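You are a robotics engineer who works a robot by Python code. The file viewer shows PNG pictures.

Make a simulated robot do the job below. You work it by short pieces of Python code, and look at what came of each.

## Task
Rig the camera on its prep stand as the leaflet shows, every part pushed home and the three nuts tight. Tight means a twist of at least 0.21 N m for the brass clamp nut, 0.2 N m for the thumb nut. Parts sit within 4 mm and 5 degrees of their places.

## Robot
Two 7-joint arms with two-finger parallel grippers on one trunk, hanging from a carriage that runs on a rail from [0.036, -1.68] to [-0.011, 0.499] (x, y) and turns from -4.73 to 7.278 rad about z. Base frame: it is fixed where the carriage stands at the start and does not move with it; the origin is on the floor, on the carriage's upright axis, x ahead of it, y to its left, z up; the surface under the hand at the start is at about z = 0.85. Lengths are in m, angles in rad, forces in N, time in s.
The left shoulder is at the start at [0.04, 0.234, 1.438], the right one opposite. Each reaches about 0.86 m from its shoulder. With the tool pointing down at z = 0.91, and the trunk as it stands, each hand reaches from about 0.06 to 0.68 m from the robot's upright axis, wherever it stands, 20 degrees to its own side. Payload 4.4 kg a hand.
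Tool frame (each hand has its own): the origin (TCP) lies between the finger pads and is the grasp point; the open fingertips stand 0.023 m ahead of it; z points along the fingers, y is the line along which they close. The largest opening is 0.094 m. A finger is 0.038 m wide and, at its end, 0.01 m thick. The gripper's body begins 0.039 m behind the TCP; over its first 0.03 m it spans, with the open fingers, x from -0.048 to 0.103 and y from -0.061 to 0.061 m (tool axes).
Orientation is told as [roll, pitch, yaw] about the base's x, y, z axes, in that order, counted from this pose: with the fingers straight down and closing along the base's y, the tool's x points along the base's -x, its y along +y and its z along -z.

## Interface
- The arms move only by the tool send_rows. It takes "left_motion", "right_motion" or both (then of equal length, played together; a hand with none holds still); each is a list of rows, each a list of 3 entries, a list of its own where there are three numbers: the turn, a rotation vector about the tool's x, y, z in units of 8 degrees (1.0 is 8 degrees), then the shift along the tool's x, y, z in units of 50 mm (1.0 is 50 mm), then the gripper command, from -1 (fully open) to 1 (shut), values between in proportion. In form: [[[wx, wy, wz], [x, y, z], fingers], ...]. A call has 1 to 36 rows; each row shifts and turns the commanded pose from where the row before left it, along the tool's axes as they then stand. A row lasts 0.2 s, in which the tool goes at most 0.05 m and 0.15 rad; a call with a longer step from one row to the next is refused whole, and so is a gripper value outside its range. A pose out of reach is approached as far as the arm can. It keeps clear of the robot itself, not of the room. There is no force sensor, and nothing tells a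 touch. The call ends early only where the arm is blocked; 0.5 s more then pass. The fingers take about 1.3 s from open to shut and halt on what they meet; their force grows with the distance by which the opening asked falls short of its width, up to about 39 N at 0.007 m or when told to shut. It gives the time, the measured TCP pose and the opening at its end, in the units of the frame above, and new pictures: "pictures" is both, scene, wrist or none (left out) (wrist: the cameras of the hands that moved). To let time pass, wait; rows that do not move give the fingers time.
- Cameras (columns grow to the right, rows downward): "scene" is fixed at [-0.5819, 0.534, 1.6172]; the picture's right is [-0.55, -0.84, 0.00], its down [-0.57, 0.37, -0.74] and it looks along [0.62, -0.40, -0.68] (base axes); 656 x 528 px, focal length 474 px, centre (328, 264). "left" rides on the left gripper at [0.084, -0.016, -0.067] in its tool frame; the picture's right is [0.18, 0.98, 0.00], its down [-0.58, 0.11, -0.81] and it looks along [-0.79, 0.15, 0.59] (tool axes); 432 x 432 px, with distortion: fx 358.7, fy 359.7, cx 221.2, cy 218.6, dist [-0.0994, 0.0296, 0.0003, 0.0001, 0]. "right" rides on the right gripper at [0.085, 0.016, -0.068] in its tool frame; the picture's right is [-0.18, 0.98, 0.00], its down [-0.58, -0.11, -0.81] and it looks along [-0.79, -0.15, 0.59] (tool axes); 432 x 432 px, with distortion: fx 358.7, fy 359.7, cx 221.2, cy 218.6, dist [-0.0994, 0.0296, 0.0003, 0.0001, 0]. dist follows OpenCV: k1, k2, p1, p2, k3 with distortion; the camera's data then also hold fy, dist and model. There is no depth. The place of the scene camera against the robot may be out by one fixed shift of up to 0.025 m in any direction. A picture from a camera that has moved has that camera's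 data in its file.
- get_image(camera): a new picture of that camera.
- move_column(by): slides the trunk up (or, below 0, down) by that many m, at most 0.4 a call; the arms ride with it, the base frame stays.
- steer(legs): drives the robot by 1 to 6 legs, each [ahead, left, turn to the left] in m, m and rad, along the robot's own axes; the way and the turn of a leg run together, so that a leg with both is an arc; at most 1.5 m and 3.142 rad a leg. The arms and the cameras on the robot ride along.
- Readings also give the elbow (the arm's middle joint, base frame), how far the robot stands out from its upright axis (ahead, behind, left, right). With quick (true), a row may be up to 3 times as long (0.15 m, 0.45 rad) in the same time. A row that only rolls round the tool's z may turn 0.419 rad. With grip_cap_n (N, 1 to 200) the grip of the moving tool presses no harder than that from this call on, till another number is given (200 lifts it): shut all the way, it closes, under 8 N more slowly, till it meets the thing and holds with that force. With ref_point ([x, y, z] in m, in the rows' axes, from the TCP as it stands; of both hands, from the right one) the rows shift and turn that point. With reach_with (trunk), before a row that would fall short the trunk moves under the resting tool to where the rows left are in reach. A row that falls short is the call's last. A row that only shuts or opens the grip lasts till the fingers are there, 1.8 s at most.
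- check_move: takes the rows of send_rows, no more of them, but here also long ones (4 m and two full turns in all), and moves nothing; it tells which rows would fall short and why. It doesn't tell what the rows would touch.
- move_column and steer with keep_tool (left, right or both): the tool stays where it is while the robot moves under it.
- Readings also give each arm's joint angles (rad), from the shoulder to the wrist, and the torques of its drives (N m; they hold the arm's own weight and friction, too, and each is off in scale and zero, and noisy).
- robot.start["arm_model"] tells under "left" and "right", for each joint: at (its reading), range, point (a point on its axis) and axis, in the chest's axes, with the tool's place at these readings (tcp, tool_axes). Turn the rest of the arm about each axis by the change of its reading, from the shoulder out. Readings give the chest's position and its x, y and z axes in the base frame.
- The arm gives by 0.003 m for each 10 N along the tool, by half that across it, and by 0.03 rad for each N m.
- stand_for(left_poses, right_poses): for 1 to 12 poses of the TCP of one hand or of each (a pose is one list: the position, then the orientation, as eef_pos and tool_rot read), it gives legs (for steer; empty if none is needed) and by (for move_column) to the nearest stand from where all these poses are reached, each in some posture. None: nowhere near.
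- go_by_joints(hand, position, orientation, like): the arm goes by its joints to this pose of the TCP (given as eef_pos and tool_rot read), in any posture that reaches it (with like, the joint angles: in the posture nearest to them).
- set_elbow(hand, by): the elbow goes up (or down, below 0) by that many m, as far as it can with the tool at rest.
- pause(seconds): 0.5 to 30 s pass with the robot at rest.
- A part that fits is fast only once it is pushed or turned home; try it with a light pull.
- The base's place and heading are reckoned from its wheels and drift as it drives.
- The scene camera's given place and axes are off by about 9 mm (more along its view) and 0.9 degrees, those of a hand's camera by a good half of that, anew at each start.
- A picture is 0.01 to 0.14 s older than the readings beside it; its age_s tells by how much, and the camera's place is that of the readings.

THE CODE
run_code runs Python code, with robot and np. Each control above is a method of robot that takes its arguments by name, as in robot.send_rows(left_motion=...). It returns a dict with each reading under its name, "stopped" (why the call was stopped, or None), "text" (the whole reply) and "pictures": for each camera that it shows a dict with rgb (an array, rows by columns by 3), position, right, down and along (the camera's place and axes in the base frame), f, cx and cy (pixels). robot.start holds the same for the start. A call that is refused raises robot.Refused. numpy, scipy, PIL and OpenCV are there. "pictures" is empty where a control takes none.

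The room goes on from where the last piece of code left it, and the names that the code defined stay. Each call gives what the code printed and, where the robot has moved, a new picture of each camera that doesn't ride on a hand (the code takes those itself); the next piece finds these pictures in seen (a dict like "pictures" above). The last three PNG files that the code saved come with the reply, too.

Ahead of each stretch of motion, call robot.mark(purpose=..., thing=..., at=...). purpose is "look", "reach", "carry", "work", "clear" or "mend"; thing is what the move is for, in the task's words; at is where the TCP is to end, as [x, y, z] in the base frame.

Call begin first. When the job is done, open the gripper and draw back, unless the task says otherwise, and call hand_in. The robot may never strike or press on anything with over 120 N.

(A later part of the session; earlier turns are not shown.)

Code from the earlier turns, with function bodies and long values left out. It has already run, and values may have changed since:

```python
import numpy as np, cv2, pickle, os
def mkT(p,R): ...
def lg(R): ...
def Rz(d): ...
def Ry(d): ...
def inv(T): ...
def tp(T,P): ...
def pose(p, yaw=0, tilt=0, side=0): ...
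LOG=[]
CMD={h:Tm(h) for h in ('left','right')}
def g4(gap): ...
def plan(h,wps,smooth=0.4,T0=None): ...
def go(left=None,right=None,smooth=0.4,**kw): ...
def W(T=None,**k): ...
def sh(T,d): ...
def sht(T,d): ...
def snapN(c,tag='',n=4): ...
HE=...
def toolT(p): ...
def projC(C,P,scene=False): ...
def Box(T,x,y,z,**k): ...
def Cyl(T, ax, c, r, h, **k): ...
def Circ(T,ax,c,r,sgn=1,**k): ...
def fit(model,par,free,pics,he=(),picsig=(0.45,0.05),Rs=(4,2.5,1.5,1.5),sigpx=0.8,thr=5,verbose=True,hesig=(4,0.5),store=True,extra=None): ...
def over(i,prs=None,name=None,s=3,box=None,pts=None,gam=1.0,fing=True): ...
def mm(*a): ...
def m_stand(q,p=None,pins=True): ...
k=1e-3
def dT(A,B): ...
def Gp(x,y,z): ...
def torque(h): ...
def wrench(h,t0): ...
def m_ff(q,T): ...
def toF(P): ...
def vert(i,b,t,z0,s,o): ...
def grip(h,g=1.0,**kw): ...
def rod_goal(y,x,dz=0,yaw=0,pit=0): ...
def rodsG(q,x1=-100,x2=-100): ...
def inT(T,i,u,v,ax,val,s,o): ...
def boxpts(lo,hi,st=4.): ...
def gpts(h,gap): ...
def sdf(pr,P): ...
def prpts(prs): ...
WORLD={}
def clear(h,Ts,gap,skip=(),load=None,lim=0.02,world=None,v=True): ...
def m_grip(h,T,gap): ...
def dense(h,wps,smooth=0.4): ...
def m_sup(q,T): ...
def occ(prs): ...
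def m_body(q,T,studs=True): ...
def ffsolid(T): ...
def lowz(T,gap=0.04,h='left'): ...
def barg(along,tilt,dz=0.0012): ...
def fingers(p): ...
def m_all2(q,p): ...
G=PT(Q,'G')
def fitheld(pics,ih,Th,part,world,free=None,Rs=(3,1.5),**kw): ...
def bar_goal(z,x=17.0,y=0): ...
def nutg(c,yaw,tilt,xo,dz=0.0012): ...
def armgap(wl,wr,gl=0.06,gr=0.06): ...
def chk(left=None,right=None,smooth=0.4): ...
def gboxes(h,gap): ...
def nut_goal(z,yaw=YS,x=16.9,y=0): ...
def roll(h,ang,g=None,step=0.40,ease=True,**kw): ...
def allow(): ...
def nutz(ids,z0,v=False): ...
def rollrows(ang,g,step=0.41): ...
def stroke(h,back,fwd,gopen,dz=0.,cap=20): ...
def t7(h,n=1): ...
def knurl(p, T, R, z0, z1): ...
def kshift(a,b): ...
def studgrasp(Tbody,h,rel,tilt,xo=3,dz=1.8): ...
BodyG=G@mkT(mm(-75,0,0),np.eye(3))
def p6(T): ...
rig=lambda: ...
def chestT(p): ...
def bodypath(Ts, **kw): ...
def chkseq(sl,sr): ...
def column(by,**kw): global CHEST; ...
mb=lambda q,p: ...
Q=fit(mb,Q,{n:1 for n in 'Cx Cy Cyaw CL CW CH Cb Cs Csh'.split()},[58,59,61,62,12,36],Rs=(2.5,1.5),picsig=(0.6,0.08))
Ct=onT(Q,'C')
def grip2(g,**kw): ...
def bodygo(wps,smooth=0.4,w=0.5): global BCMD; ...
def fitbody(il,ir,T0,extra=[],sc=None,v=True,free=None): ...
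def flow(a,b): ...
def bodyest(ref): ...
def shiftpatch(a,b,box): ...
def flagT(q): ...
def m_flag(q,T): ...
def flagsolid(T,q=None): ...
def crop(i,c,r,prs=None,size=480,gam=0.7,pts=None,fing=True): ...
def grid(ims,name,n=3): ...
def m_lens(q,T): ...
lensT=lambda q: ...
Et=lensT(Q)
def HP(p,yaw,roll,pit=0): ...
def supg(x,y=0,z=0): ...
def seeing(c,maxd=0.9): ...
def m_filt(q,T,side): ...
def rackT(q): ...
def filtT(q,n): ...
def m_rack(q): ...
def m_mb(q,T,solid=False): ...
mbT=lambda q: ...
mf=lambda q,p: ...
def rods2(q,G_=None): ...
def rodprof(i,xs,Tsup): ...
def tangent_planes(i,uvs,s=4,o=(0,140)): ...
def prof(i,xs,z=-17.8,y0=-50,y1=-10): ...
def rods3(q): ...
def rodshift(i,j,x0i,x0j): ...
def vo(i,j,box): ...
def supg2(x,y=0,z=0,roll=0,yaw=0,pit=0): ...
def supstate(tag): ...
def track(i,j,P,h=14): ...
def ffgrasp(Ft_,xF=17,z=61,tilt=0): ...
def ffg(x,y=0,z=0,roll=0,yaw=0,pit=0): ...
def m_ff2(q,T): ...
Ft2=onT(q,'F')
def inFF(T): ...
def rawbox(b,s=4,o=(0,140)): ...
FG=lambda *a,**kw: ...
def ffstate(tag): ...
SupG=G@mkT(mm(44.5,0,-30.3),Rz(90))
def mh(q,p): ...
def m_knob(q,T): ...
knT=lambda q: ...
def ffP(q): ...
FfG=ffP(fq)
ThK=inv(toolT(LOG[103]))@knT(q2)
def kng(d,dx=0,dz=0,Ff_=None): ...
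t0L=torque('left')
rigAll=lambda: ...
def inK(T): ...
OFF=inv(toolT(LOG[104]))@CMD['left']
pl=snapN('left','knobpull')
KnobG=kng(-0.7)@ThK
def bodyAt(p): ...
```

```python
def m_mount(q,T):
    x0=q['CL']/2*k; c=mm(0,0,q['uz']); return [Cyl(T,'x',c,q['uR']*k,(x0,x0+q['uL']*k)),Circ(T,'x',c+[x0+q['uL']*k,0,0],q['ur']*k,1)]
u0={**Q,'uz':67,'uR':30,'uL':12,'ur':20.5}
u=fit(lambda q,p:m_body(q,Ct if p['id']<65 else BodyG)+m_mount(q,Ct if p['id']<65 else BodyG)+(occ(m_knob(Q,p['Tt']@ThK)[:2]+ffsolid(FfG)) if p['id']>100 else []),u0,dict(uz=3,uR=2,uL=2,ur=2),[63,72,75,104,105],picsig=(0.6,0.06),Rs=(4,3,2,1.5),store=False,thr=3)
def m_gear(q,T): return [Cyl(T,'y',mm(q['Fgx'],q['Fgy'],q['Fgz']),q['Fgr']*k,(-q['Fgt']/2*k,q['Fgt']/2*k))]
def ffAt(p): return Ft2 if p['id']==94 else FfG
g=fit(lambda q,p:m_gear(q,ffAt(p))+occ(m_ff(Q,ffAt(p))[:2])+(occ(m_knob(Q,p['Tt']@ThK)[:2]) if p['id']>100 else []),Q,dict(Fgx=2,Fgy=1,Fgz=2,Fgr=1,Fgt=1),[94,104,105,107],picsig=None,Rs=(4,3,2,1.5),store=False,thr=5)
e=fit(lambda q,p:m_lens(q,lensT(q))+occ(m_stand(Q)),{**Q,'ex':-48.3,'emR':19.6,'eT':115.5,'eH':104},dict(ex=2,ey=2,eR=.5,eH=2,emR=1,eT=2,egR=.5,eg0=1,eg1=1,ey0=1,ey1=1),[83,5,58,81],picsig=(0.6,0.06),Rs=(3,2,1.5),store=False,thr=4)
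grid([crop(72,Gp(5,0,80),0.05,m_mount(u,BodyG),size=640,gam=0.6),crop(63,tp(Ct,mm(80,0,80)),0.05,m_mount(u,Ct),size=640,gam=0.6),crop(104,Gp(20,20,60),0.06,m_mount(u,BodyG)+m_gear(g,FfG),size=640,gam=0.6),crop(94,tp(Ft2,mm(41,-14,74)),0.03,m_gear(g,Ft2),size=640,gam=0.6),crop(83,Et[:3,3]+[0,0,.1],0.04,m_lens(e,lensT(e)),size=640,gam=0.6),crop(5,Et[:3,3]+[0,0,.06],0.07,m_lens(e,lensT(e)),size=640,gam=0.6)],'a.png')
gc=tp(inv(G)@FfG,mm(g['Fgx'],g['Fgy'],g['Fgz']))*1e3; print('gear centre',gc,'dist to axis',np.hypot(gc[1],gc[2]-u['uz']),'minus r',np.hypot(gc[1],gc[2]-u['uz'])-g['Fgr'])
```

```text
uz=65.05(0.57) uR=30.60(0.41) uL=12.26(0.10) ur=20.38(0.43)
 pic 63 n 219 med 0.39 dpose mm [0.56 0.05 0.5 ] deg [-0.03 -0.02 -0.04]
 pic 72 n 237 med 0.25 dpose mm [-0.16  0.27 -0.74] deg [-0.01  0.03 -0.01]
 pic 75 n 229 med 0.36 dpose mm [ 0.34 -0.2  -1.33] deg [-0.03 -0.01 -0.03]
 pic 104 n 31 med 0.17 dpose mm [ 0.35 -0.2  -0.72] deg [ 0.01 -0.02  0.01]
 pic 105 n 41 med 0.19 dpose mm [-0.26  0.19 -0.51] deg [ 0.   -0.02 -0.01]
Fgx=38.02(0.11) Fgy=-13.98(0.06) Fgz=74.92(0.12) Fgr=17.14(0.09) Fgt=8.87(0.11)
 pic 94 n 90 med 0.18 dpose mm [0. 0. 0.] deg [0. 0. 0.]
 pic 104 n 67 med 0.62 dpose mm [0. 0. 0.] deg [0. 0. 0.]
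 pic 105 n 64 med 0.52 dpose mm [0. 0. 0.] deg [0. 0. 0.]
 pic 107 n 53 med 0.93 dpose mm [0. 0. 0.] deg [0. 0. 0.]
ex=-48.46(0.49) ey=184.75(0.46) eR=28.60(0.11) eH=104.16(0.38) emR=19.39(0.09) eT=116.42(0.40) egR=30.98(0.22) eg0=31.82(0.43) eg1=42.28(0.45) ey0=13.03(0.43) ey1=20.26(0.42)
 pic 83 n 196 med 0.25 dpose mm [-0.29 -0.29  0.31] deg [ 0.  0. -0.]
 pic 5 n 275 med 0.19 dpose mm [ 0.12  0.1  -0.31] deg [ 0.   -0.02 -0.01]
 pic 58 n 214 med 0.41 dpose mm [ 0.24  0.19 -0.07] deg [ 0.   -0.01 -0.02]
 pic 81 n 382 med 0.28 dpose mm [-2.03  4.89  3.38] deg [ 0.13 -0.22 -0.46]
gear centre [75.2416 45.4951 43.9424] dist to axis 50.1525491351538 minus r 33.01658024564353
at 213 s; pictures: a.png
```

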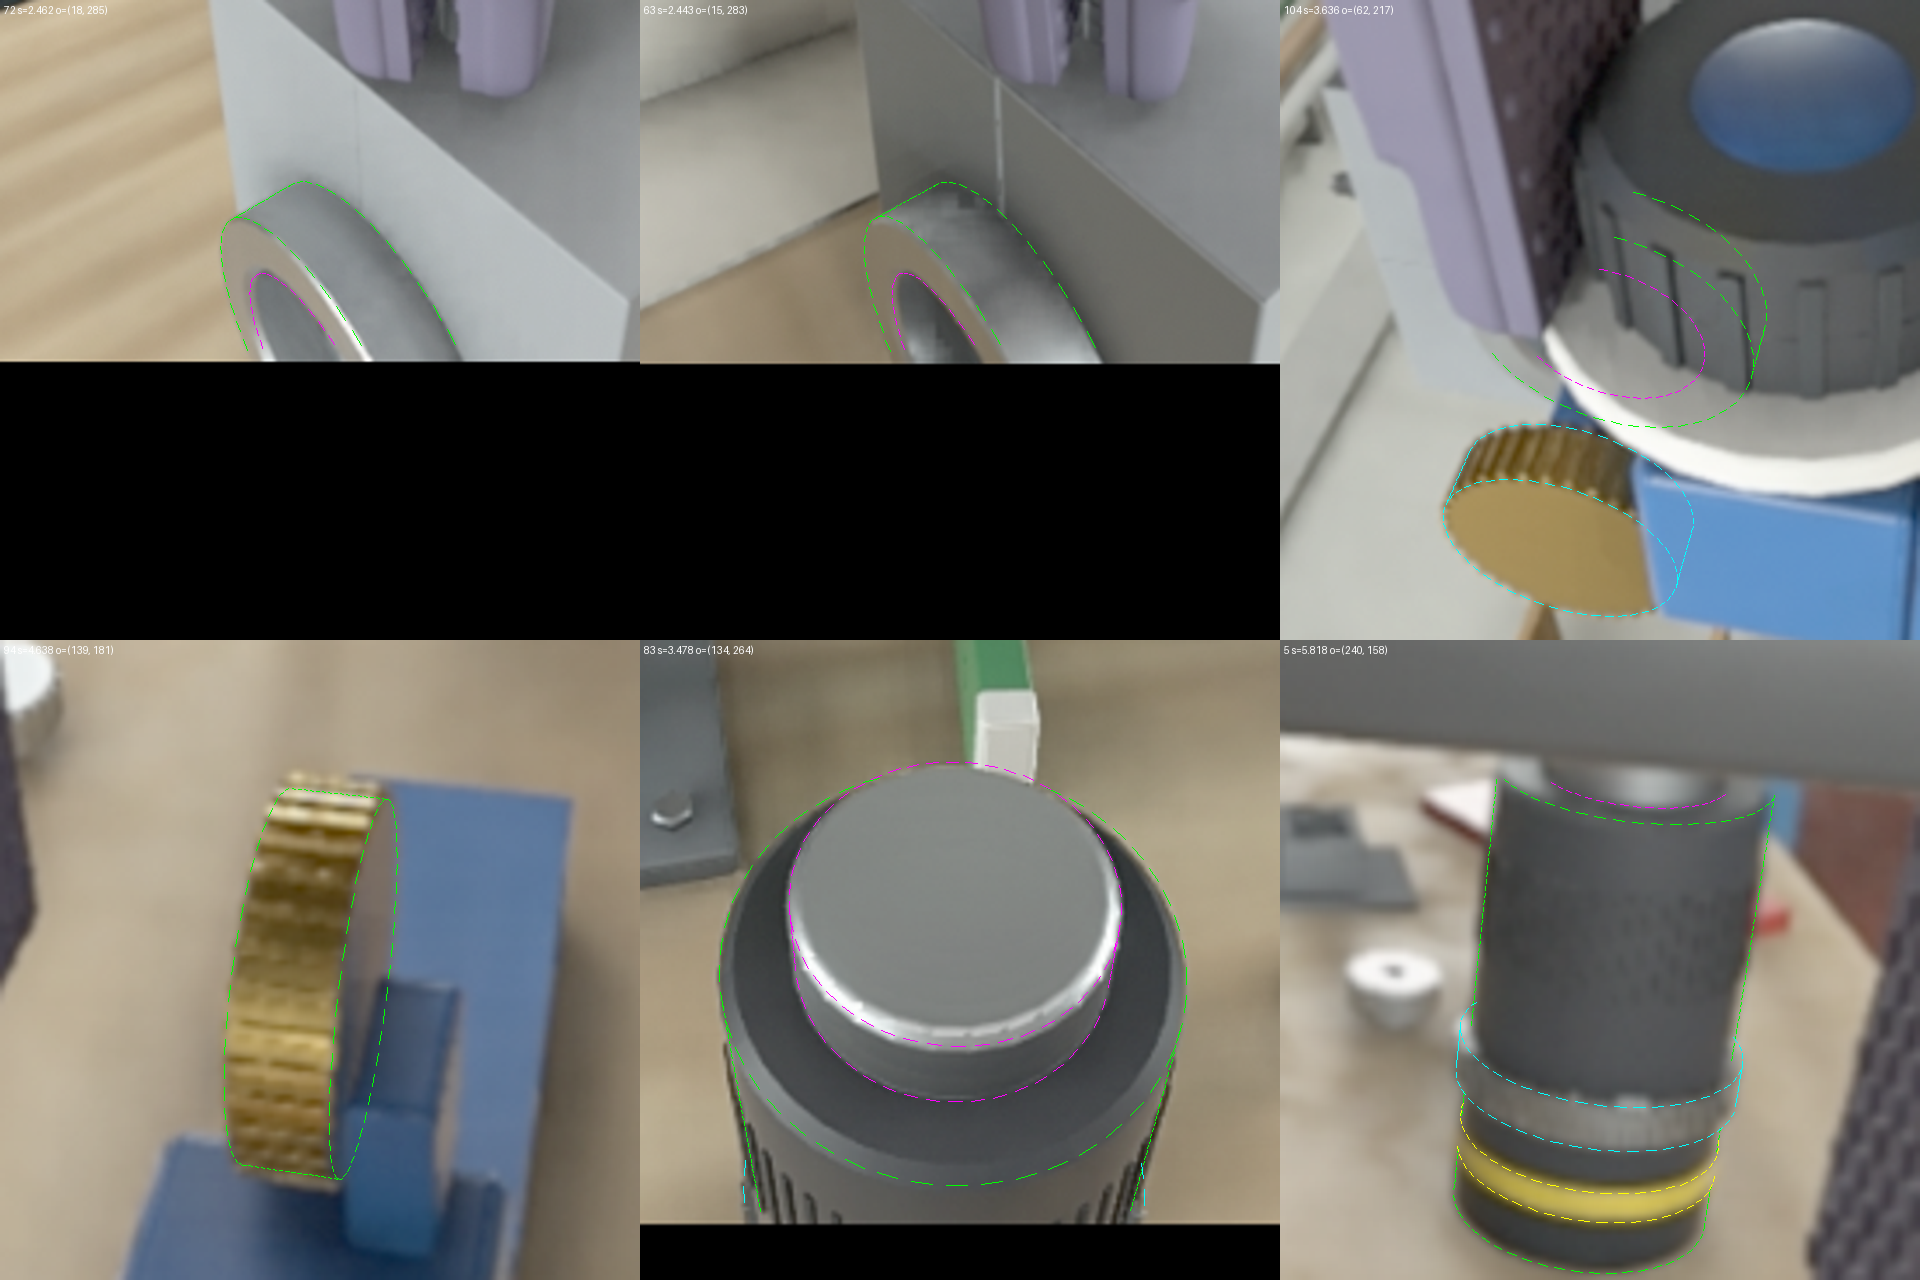

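```python
for d_,ks in((u,('uz','uR','uL','ur')),(g,('Fgx','Fgy','Fgz','Fgt')),(e,('ex','ey','eR','eH','emR','eT','egR','eg0','eg1','ey0','ey1'))): Q.update({a:d_[a] for a in ks})
Q['Fgr']=18.2; Et=lensT(Q); WORLD['lens']=m_lens(Q,Et)
def ffsolid(T): return m_ff(Q,T)[:3]+[m_gear(Q,T)[0],Box(T,(.0205,.036),(-.0265,-.0185),(.05,.0765))]
WORLD['ff']=ffsolid(FfG); WORLD['body']=m_body(Q,BodyG)+m_mount(Q,BodyG)[:1]
Tl=pose(Et[:3,3]+[0,0,0.088],-90)
ThLr=inv(Tl)@Et
def lensg(x,y=0,z=0,yaw=0,pit=0):
    """lens frame for its shoulder at x on the mount's axis"""
    return G@mkT(mm(x,y,Q['uz']+z),Rz(yaw)@Ry(pit))@mkT(mm(Q['eH'],0,0),Ry(-90))
LH=mkT([0.150,0.205,1.065],Rz(1.24)@Ry(-90))
Hr=LH@inv(ThLr); Hl=pose(LH[:3,3]+LH[:3,2]*0.000,1.24,-60); Hlw=sh(Hl,-LH[:3,2]*0.055)
ThLl=inv(Hl)@LH
clear('left',[lensg(x)@inv(ThLl) for x in(35,20,7.3)],0.057,load=m_lens(Q,ThLl),skip=('lens',)); clear('left',[lensg(7.3)@inv(ThLl)],0.08,skip=('lens',))
Krel=kng(-1,0.6,0.2)@OFF
wl=[W(Krel),W(sht(Krel,[0,0,-0.035]),v=0.1),W(Hlw,g=g4(0.08))]
wr=[W(Tl),W(sh(Tl,[0,0,0.04])),W(mkT([0.0,0.20,1.04],Ry(-45)@Tl[:3,:3])),W(Hr)]
chk(wl+[W(Hl),W(sh(Hl,[0.06,0,0])),W(lensg(32,0,35)@inv(ThLl)),W(lensg(32)@inv(ThLl)),W(lensg(5)@inv(ThLl))],wr)
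clear('left',dense('left',wl)[2:],0.06,lim=0.03); clear('right',dense('right',wr)[10:],0.057,skip=('lens',),load=m_lens(Q,ThLr),lim=0.04)
print(clear('left',Hl,0.08,world={'r':m_grip('right',Hr,0.057)},lim=0.1,v=False)[:3])
```

```text
clear: LOAD/body -4.1, LOAD/ff 1.4, LOAD/sup 1.6, tip+/ff 6.6
  clear: tip+/ff 5.9
31 rows: every row is in reach
  clear: tip-/knob 6.8, tip+/knob 19.6, tip-/ff 22.9, fin-/knob 23.1
  clear: 
[(47.6, 'tip+', 'r'), (47.6, 'tip-', 'r'), (60.2, 'fin+', 'r')]
at 213 s; pictures: scene
```

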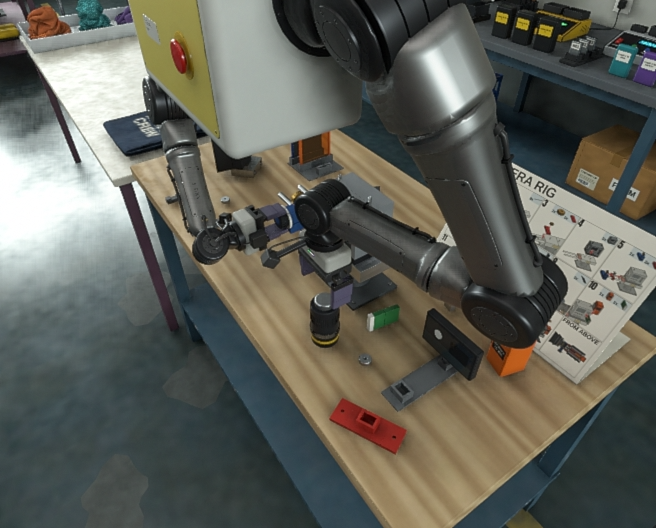

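```python
robot.mark(purpose='clear',thing='focus knob',at=sht(Krel,[0,0,-0.045])[:3,3].tolist())
go([W(Krel,t=0.3)],quiet=True); grip('left',g4(0.062))
pk=snapN('left','knobrel'); print('knob shift in hand px',shiftpatch(LOG[108],pk,rawbox((680,310,970,520))))
OFFr=inv(toolT(LOG[83]))@CMD['right']
robot.mark(purpose='reach',thing='lens',at=Tl[:3,3].tolist())
go([W(sht(Krel,[0,0,-0.045]),v=0.1),W(Hlw,g=g4(0.08))],[W(t=1.6,g=g4(0.076)),W(sh(Tl,mm(-0.7,0,0)),v=0.09)])
grip('right',1.0)
pr=snapN('right','lensgrip'); print(pr['id'],dT(toolT(pr),Tl))
e2=fit(lambda q,p:m_lens(q,lensT(q)),Q,dict(ex=2,ey=2,eT=.5,eH=.5),[pr['id']],picsig=None,Rs=(4,3,2,1.5),store=False,thr=4)
over(pr,m_lens(e2,lensT(e2)),'a.png',s=4); over(pk,m_knob(Q,KnobG)+rigAll(),'b.png',s=3)
```

```text
left gap 0.0618
knob shift in hand px [-0.41 -2.62]
left pos [0.207  0.2038 1.0628] err mm [ 2.  -2.4 -2.2] deg [-0.11 -0.36  0.45] gap 0.0795 q [ 0.4   1.22 -1.96  2.1  -2.56 -0.21 -0.46]
right pos [-0.048   0.1841  0.9353] err mm [ 1.2 -0.7 -2.5] deg [ 0.06  0.11 -0.13] gap 0.0761 q [ 0.37  0.39 -1.86  1.84  0.25 -1.38  1.8 ]
right gap 0.0572
110 (array([ 0.05,  0.15, -1.1 ]), array([ 0.03,  0.1 , -0.18]))
ex=-48.52(0.05) ey=185.30(0.06) eT=116.63(0.10) eH=104.36(0.11)
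 pic 110 n 219 med 0.47 dpose mm [0. 0. 0.] deg [0. 0. 0.]
at 221 s; pictures: scene, a.png, b.png
```

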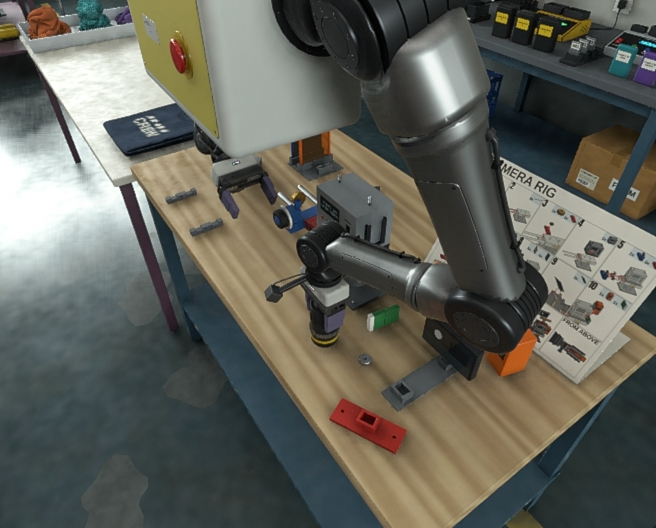

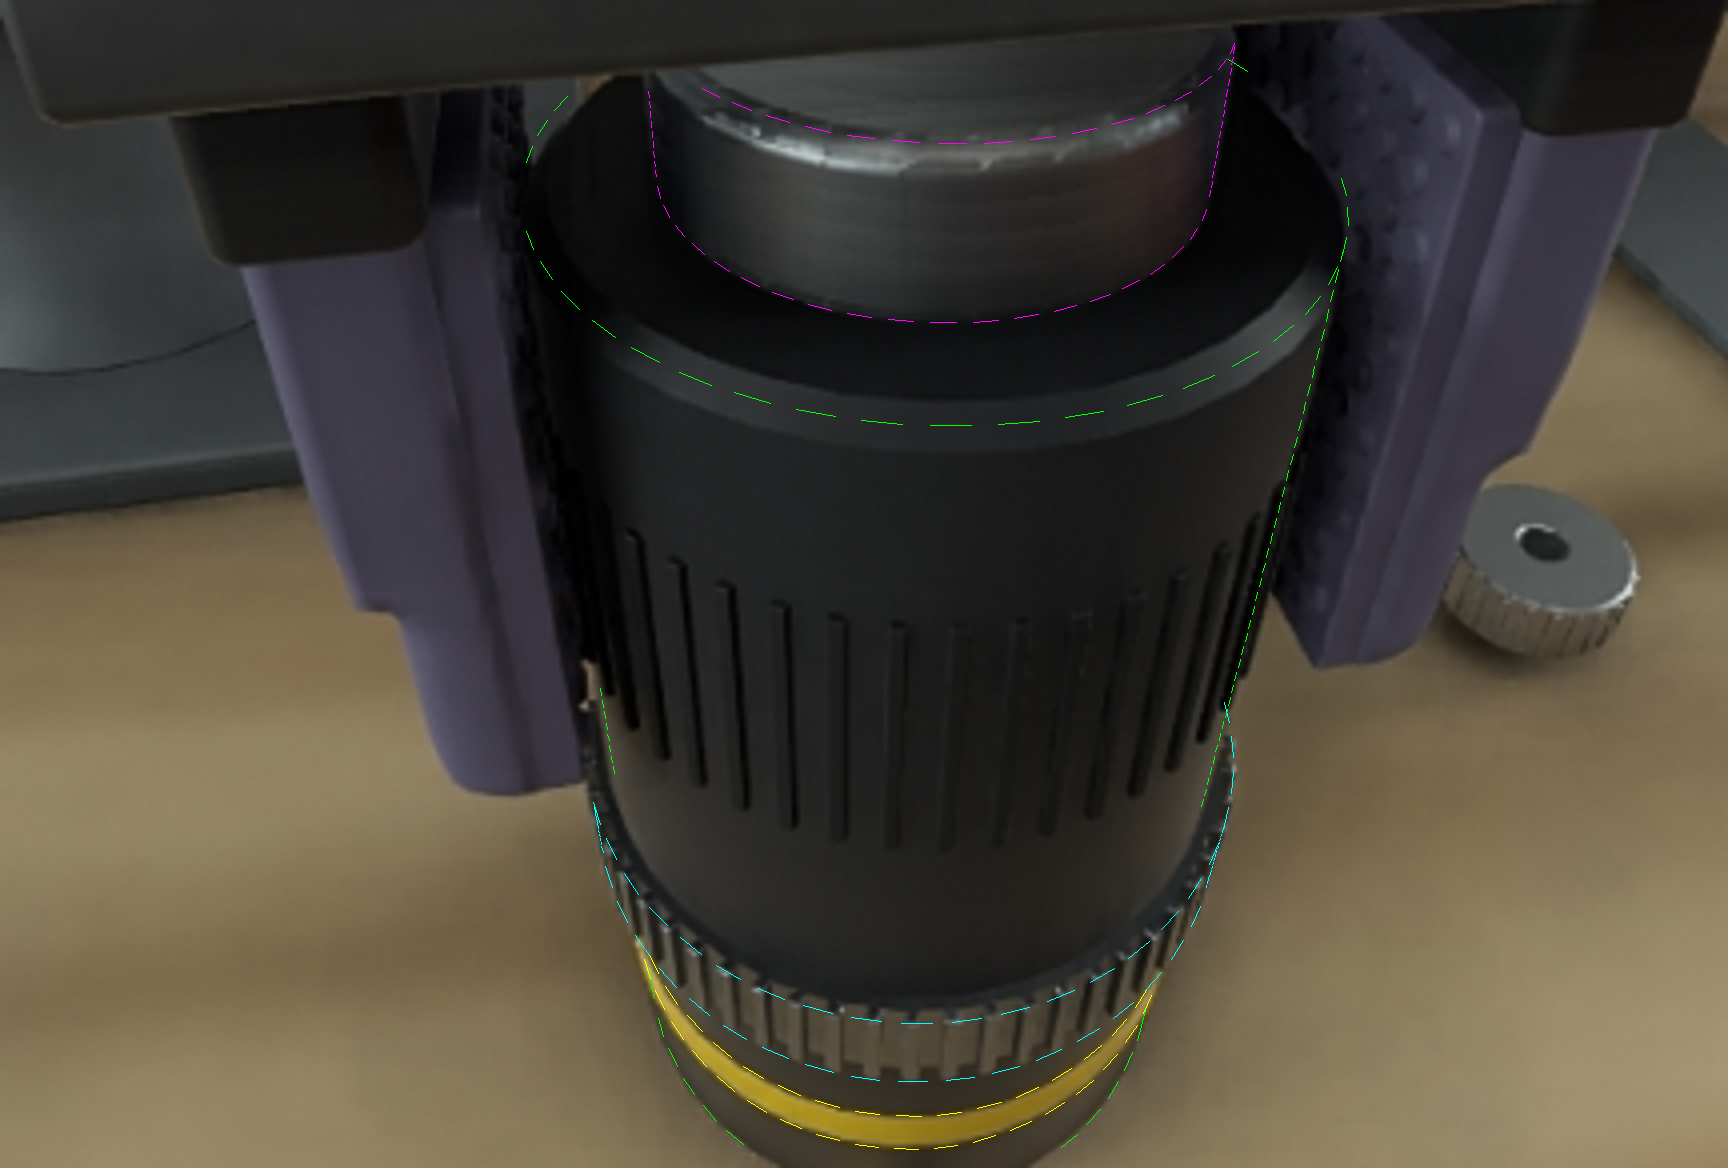

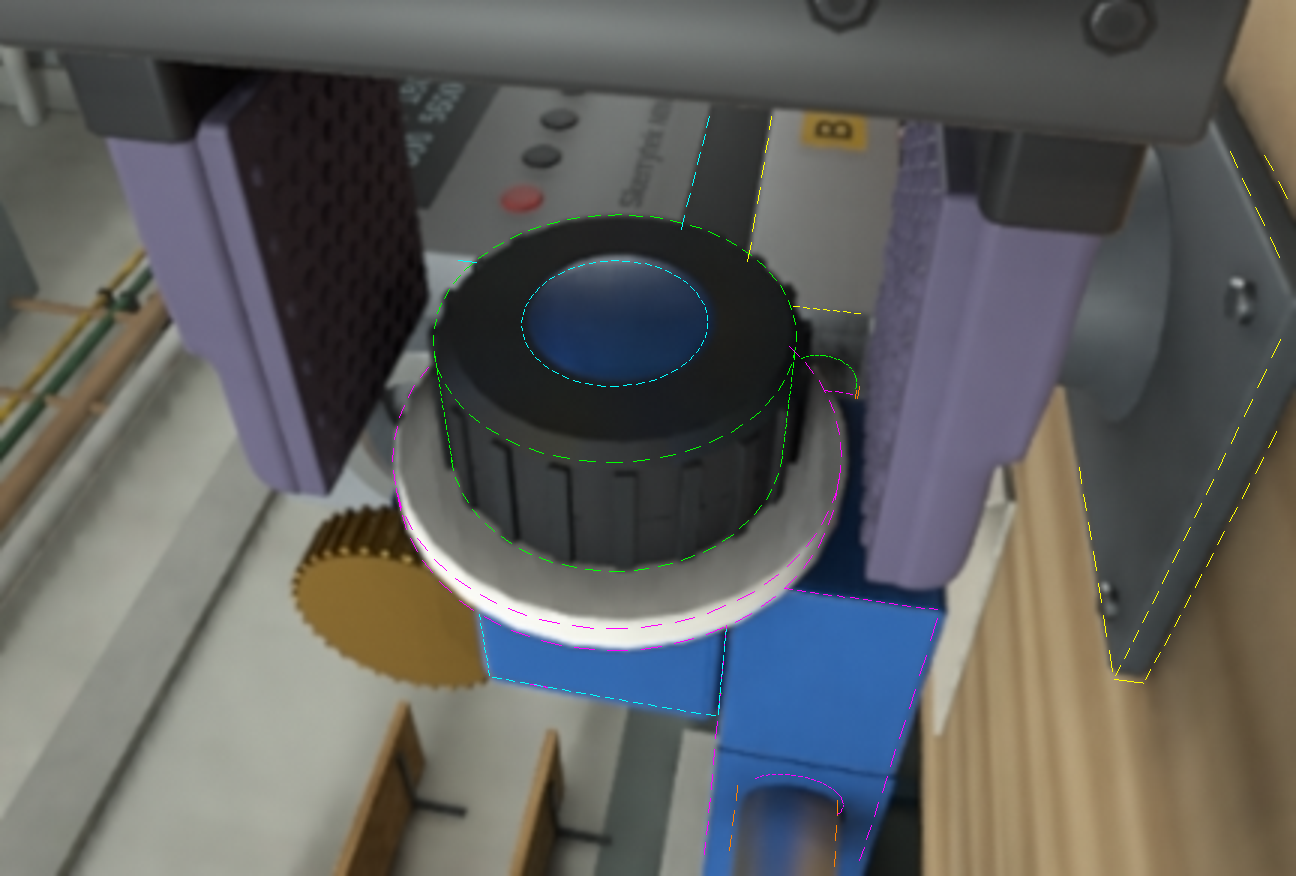

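```python
ThLr=inv(toolT(LOG[110]))@lensT(e2); Hr=LH@inv(ThLr)
T0=CMD['right']
wr=[W(sh(T0,[0,0,0.04]),v=0.1),W(mkT([0.005,0.20,1.045],Ry(-45)@T0[:3,:3])),W(Hr)]
ds=dense('right',wr); print(clear('right',ds,0.057,load=m_lens(Q,ThLr),world={'l':m_grip('left',CMD['left'],0.08)},lim=0.1,v=False)[:2]); clear('right',ds[3:],0.057,skip=('lens',),load=m_lens(Q,ThLr),lim=0.04)
robot.mark(purpose='carry',thing='lens',at=Hr[:3,3].tolist())
go(None,wr)
pr=snapN('right','lenshold'); pl=snapN('left','lenspre'); print(pr['id'],pl['id'])
LW=toolT(pr)@ThLr; print(dT(LW,LH))
over(pr,m_lens(Q,LW),'a.png',s=3); over(pl,m_lens(Q,LW),'b.png',s=3)
```

```text
[(28.2, 'LOAD', 'l'), (94.7, 'tip+', 'l')]
  clear: 
right pos [0.0636 0.2023 1.0643] err mm [ 0.5 -0.4 -0.8] deg [ 0.05  0.06 -0.2 ] gap 0.0572 q [ 0.06  0.52 -1.53  1.8  -0.19  0.3   1.84]
111 112
(array([ 0.36, -0.47, -0.72]), array([ 0.03,  0.07, -0.17]))
at 225 s; pictures: scene, a.png, b.png
```

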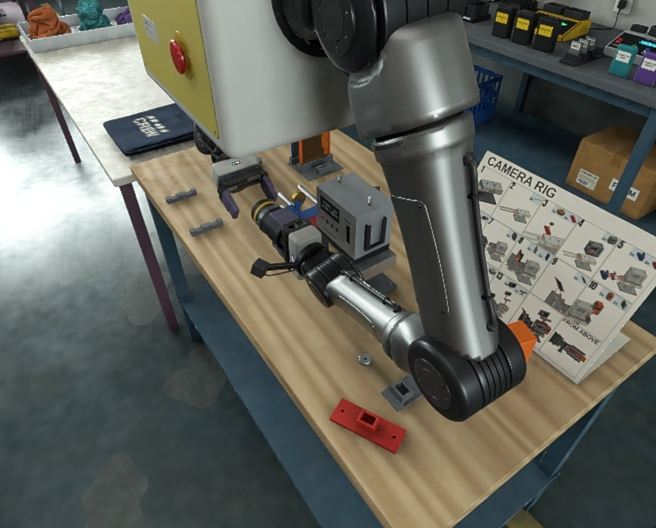

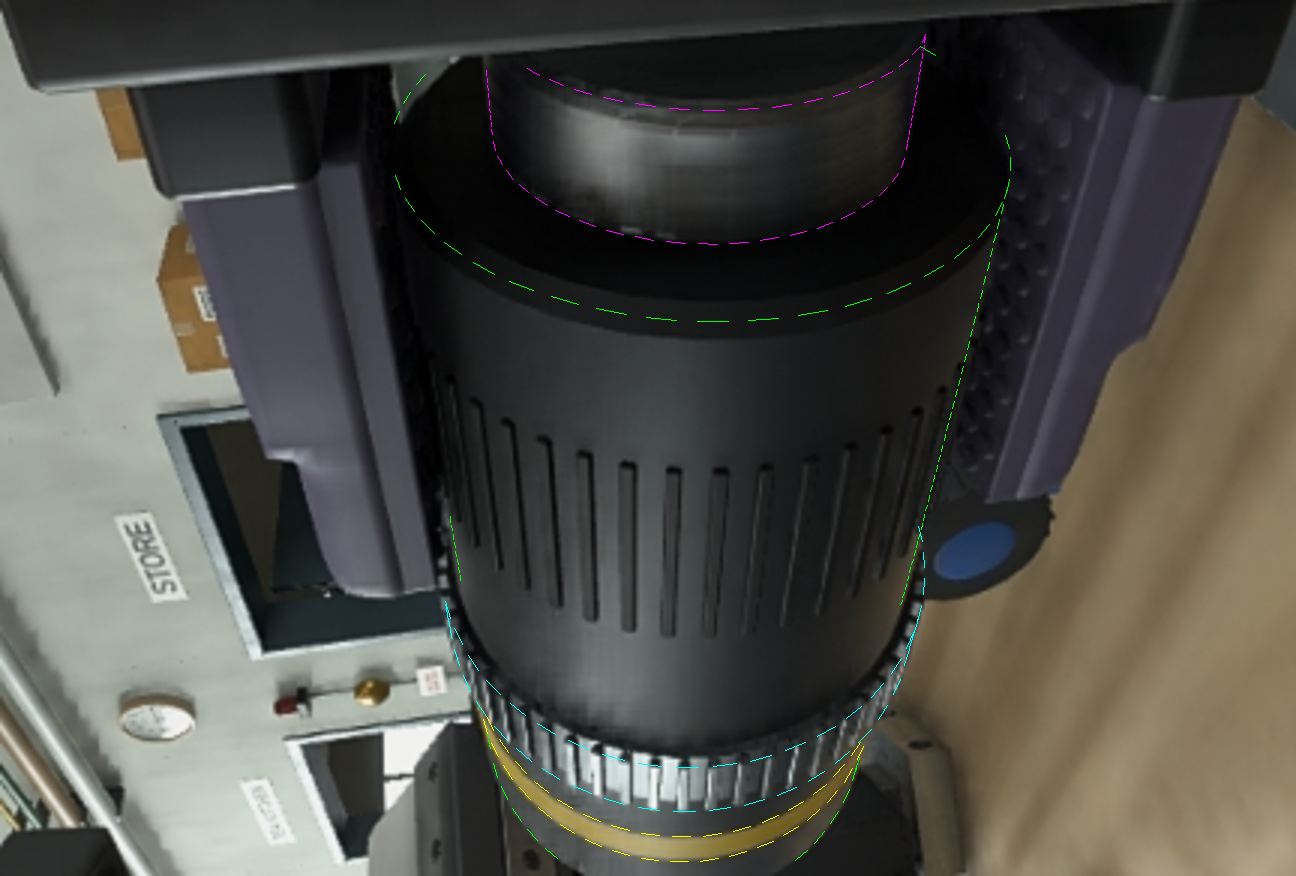

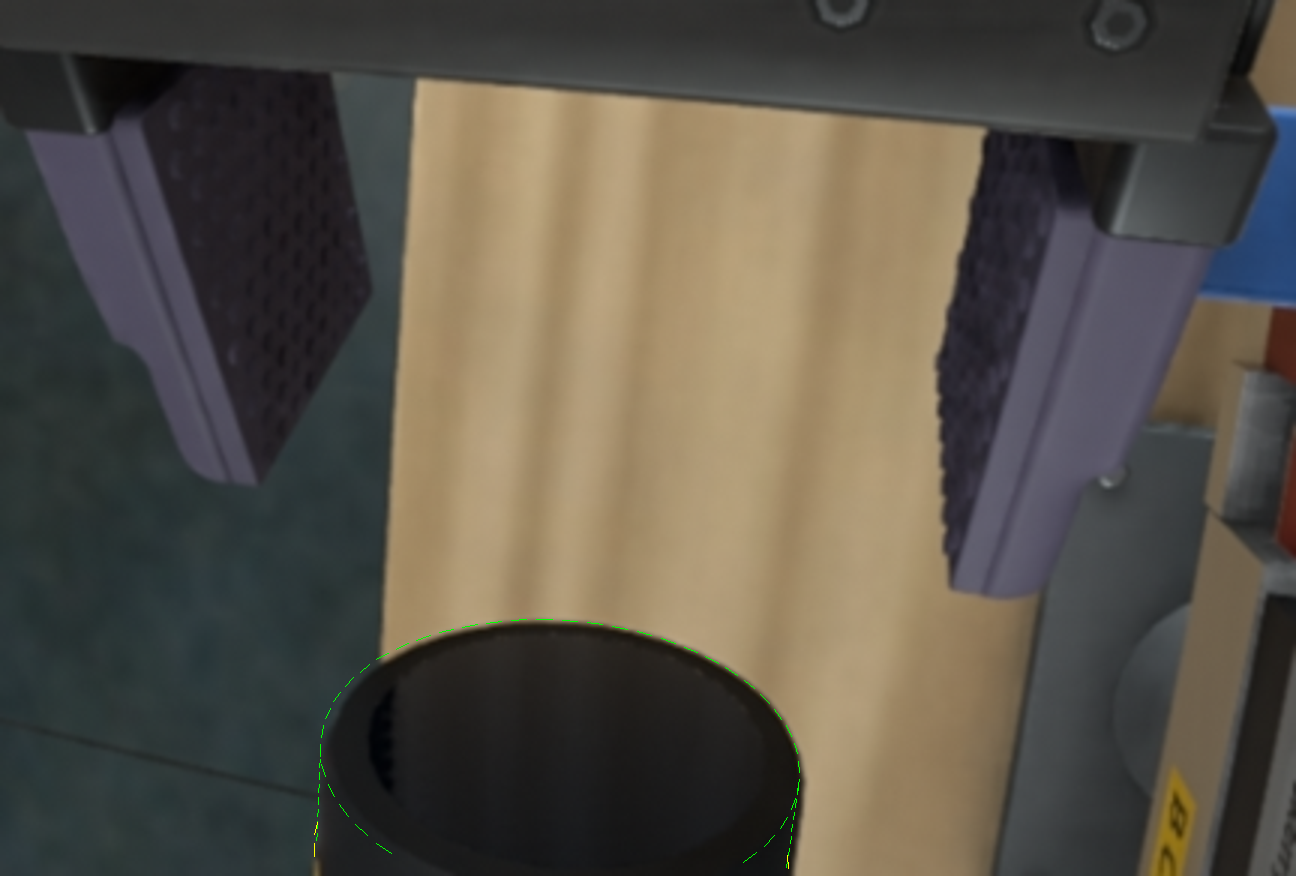

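```python
yawL=np.degrees(np.arctan2(-LW[1,2],-LW[0,2])); Hl=pose(LW[:3,3],yawL,-60)
OFF=inv(toolT(LOG[112]))@CMD['left']; Tc=Hl@OFF; Tc[:3,3]=Hl[:3,3]+0.7*(Tc[:3,3]-Hl[:3,3])
robot.mark(purpose='reach',thing='lens',at=Hl[:3,3].tolist())
go([W(Tc,v=0.08)]); t0L=torque('left'); grip('left',1.0)
pr=snapN('right','lensboth'); pl=snapN('left','lensboth'); print(pr['id'],pl['id'],dT(toolT(pl),Hl))
LW=toolT(pr)@ThLr; ThLl=inv(toolT(pl))@LW; print(np.round(ThLl,4))
over(pr,m_lens(Q,LW),'a.png',s=3); over(pl,m_lens(Q,LW),'b.png',s=3)
```

```text
left pos [0.152  0.205  1.0629] err mm [ 2.6 -0.6 -2.9] deg [ 0.   -0.45  0.41] gap 0.0795 q [ 0.16  1.13 -1.67  2.15 -2.45 -0.03 -0.59]
left gap 0.0575
113 114 (array([ 0.64, -0.08, -0.67]), array([-0.11, -0.11, -0.05]))
[[ 0.8634  0.0021  0.5045  0.0009]
 [-0.0021  1.     -0.0005  0.0001]
 [-0.5045 -0.0006  0.8634  0.0001]
 [ 0.      0.      0.      1.    ]]
at 228 s; pictures: scene, a.png, b.png
```

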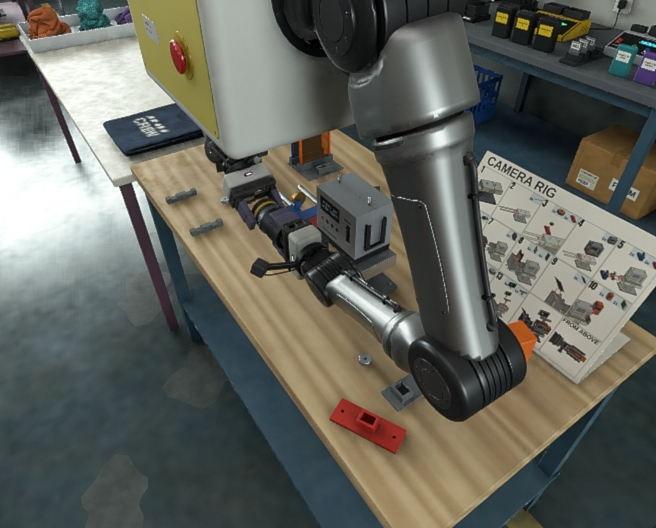

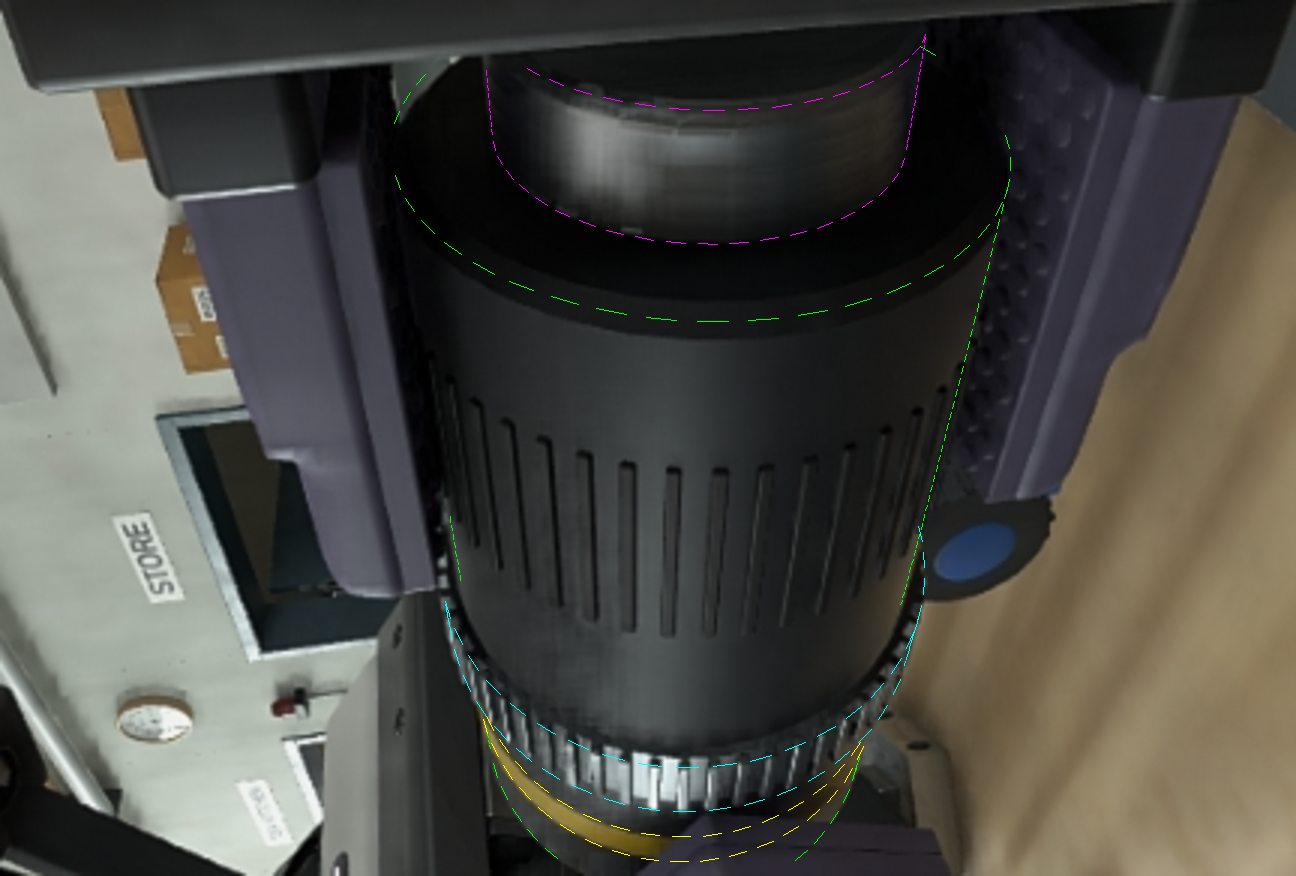

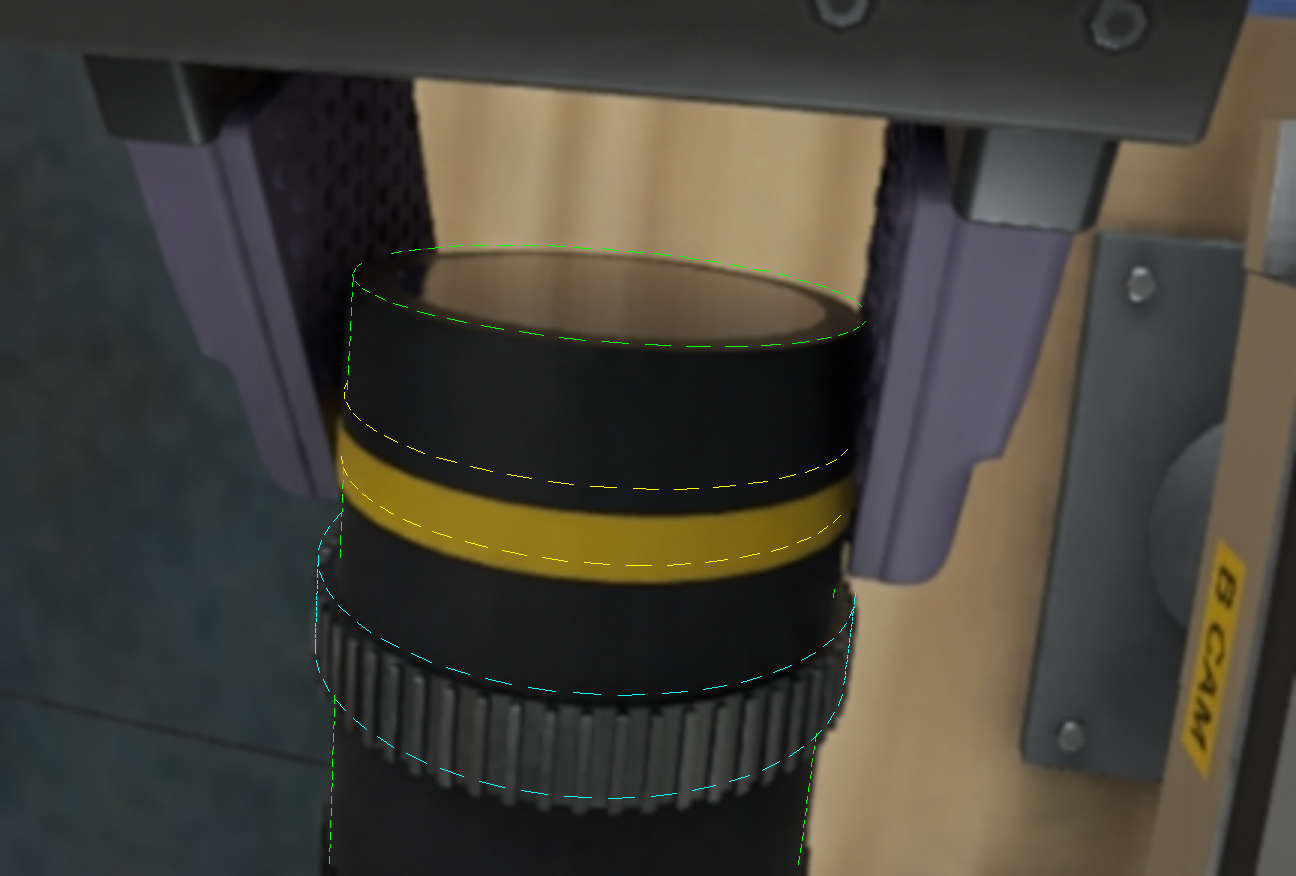

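```python
Q.update(ey0=15.2,ey1=21.8,eg0=33.0,eg1=43.0,egR=31.3,eH=104.3,eT=116.4)
ThLl=ThLl@mkT(mm(0,0,0.3),np.eye(3))
def twohands(wl,wr,loadL=None,loadR=None,gl=0.06,gr=0.06):
    a=plan('left',wl) if wl else [(CMD['left'],0)]; b=plan('right',wr) if wr else [(CMD['right'],0)]; n=max(len(a),len(b)); a=a+a[-1:]*(n-len(a)); b=b+b[-1:]*(n-len(b))
    out=[]
    for A,B in zip(a,b):
        wd=m_grip('right',B[0],gr)+([dict(p_,T=B[0]@p_['T']) for p_ in loadR] if loadR else [])
        out.append((clear('left',A[0],gl,world={'r':wd},load=loadL,lim=.1,v=False) or [(100,)])[0][0])
    print('hands apart',out)
LG=lambda *a,**kw: lensg(*a,**kw)@inv(ThLl)
Ts=LG(31,0,5)
wl=[W(sh(CMD['left'],[0.075,0,0]),v=0.12),W(LG(40,110,42)),W(LG(34,0,36)),W(Ts,v=0.06)]
Ro=mkT([0.10,0.148,1.045],Rz(-31)@CMD['right'][:3,:3])
wr=[W(t=1.3),W(Ro,v=0.06)]
twohands(wl,wr,m_lens(Q,ThLl),None,0.057,0.094)
clear('left',dense('left',wl),0.057,skip=('lens',),load=m_lens(Q,ThLl),lim=0.03); clear('right',dense('right',wr),0.094,skip=('lens',),lim=0.05)
chk(wl+[W(LG(5))],wr)
C=Ro@HE['right']; print(431-projC(C,np.array([Gp(7,0,65),Gp(7,0,96),Gp(7,0,34),Gp(60,0,65)])))
```

```text
hands apart [14.3, 16.1, 17.3, 29.8, 49.4, 77.3, 100, 100, 100, 100, 100, 100, 100, 95.9, 93.8]
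  clear: LOAD/ff 5.8, LOAD/sup 6.6, LOAD/body 11.6, LOAD/bnut 28.9, tip+/ff 29.9
  clear: tip-/body 40.9, tip+/body 41.1, tip-/stand 47.0
15 rows: every row is in reach
[[227.9393 283.0957]
 [180.9896 289.62  ]
 [273.0179 276.5934]
 [234.7612 358.208 ]]
at 228 s; pictures: scene
```

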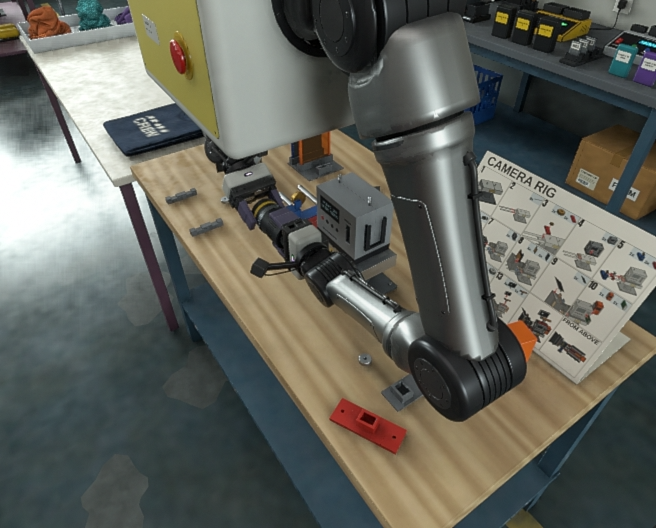

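```python
robot.mark(purpose='clear',thing='lens',at=CMD['right'][:3,3].tolist())
grip('right',-1.0)
pr=snapN('right','lensrel'); pl=snapN('left','lensrel'); print(pr['id'],pl['id'],dT(toolT(pl),toolT(LOG[114])),wrench('left',t0L))
print('in-hand px',shiftpatch(LOG[114],pl,rawbox((330,660,840,830),3)),shiftpatch(LOG[114],pl,rawbox((400,240,830,360),3)))
Th2=fitheld([pl['id'],pr['id']],pl['id'],ThLl,lambda T:m_lens(Q,T),[],free=dict(hx=1,hy_=.5,hz_=1,hrx=.3,hry=1.5),store=False); print(dT(Th2,ThLl))
over(pr,m_lens(Q,toolT(pl)@Th2),'a.png',s=3)
```

```text
right gap 0.094
115 116 (array([-0.48,  0.26, -1.48]), array([-0.05, -0.27, -0.2 ])) [ 1.34 -0.67  3.89  0.31  0.68 -0.46]
in-hand px [-0.   -0.07] [-0.01  0.  ]
hx=0.24(0.16) hy_=-0.03(0.08) hz_=0.12(0.08) hrx=0.15(0.09) hry=0.25(0.09)
 pic 116 n 158 med 0.36 dpose mm [ 0.07 -0.17 -0.18] deg [-0.   -0.01 -0.  ]
 pic 115 n 215 med 0.55 dpose mm [-0.09  0.21  0.24] deg [-0.    0.01  0.01]
(array([ 0.27, -0.03, -0.02]), array([ 0.13,  0.25, -0.08]))
at 230 s; pictures: scene, a.png
```

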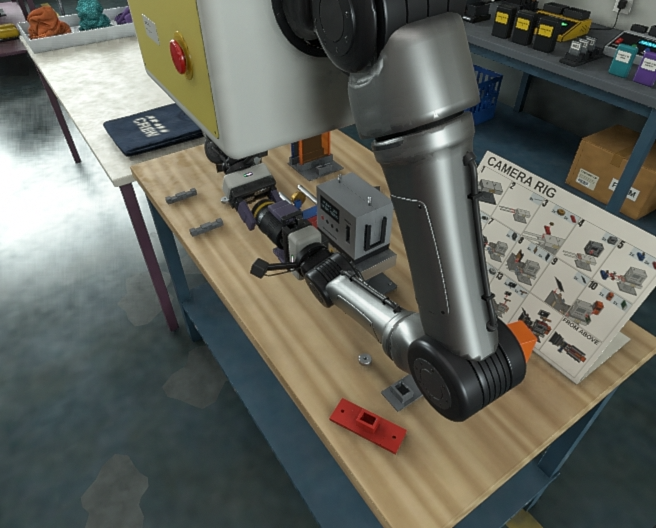

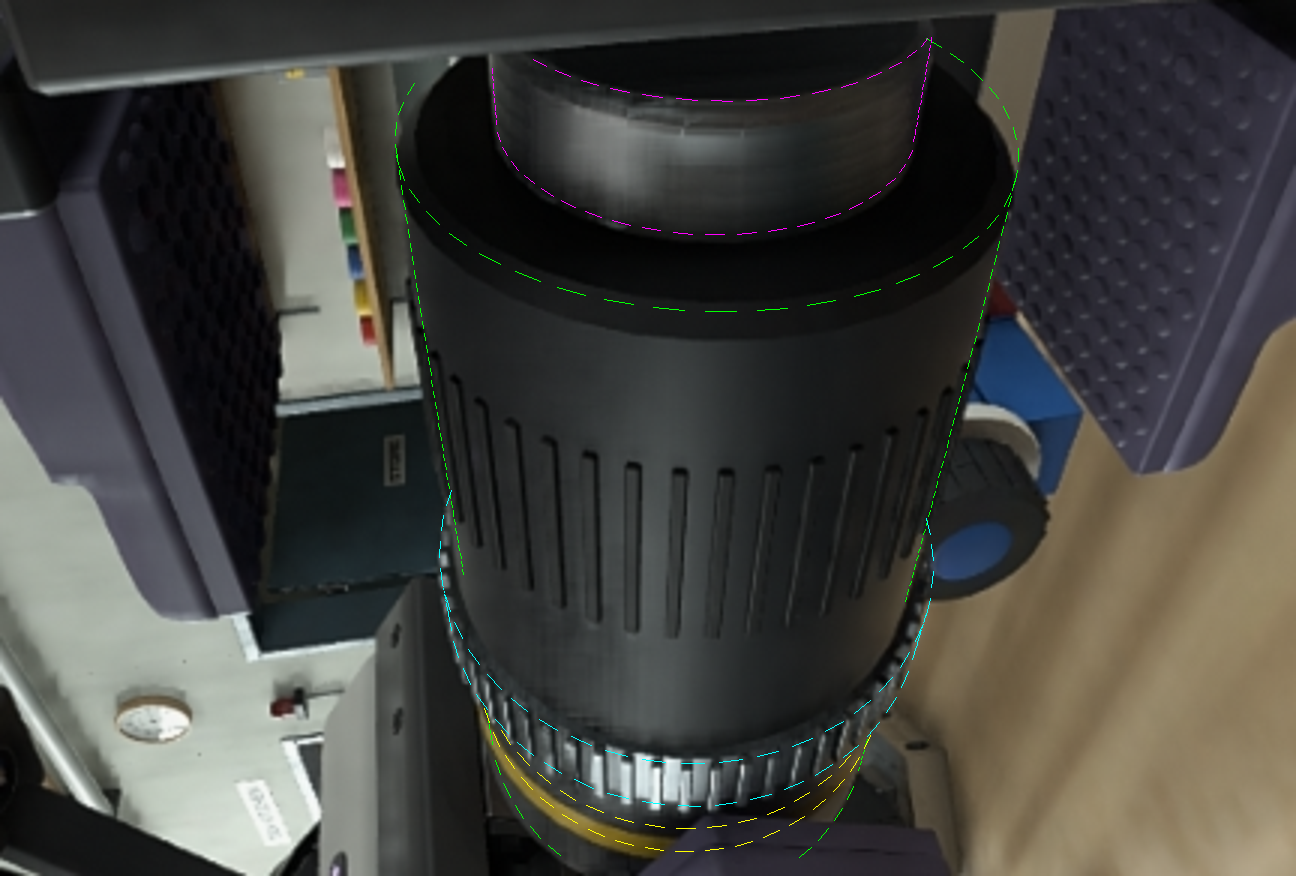

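```python
Ts=LG(31,0,6); wl[-1]=W(Ts,v=0.05)
robot.mark(purpose='carry',thing='lens',at=Ts[:3,3].tolist())
go(wl,wr)
pr=snapN('right','lensstage'); pl=snapN('left','lensstage'); print(pr['id'],pl['id'],dT(toolT(pl),CMD['left'])); t0L=torque('left')
def inL(T):
    X=inv(G)@T@inv(mkT(mm(Q['eH'],0,0),Ry(-90))); tip=tp(X,mm(-12,0,0))*1e3
    return 'shoulder x',round(X[0,3]*1e3,2),'tip y,z',np.round(tip[1:]-[0,Q['uz']],2),'rot',np.round(np.degrees(lg(X[:3,:3])),2)
print(inL(toolT(pl)@ThLl))
rigAll=lambda: rig()+m_sup(Q,SupG)+m_ff2(Q,FfG)+m_body(Q,BodyG)+m_mount(Q,BodyG)+m_knob(Q,KnobG)
over(pr,m_lens(Q,toolT(pl)@ThLl)+rigAll(),'a.png',s=4); over(pl,m_lens(Q,toolT(pl)@ThLl)+rigAll(),'b.png',s=3)
```

```text
left pos [0.287  0.0359 1.0303] err mm [ 1.6  0.8 -1.4] deg [-0.07 -0.46  0.22] gap 0.0575 q [ 1.04  1.09 -2.38  1.74 -2.82 -0.56  0.16]
right pos [0.1022 0.1477 1.0444] err mm [ 2.2 -0.3 -0.6] deg [-0.03 -0.04 -0.08] gap 0.094 q [-0.39  0.24 -0.99  1.64 -0.17  0.34  1.53]
117 118 (array([ 1.56,  1.01, -1.46]), array([-0.05, -0.47,  0.17]))
('shoulder x', np.float64(32.58), 'tip y,z', array([0.63, 3.59]), 'rot', array([-0.06, -0.47,  0.17]))
at 234 s; pictures: scene, a.png, b.png
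```

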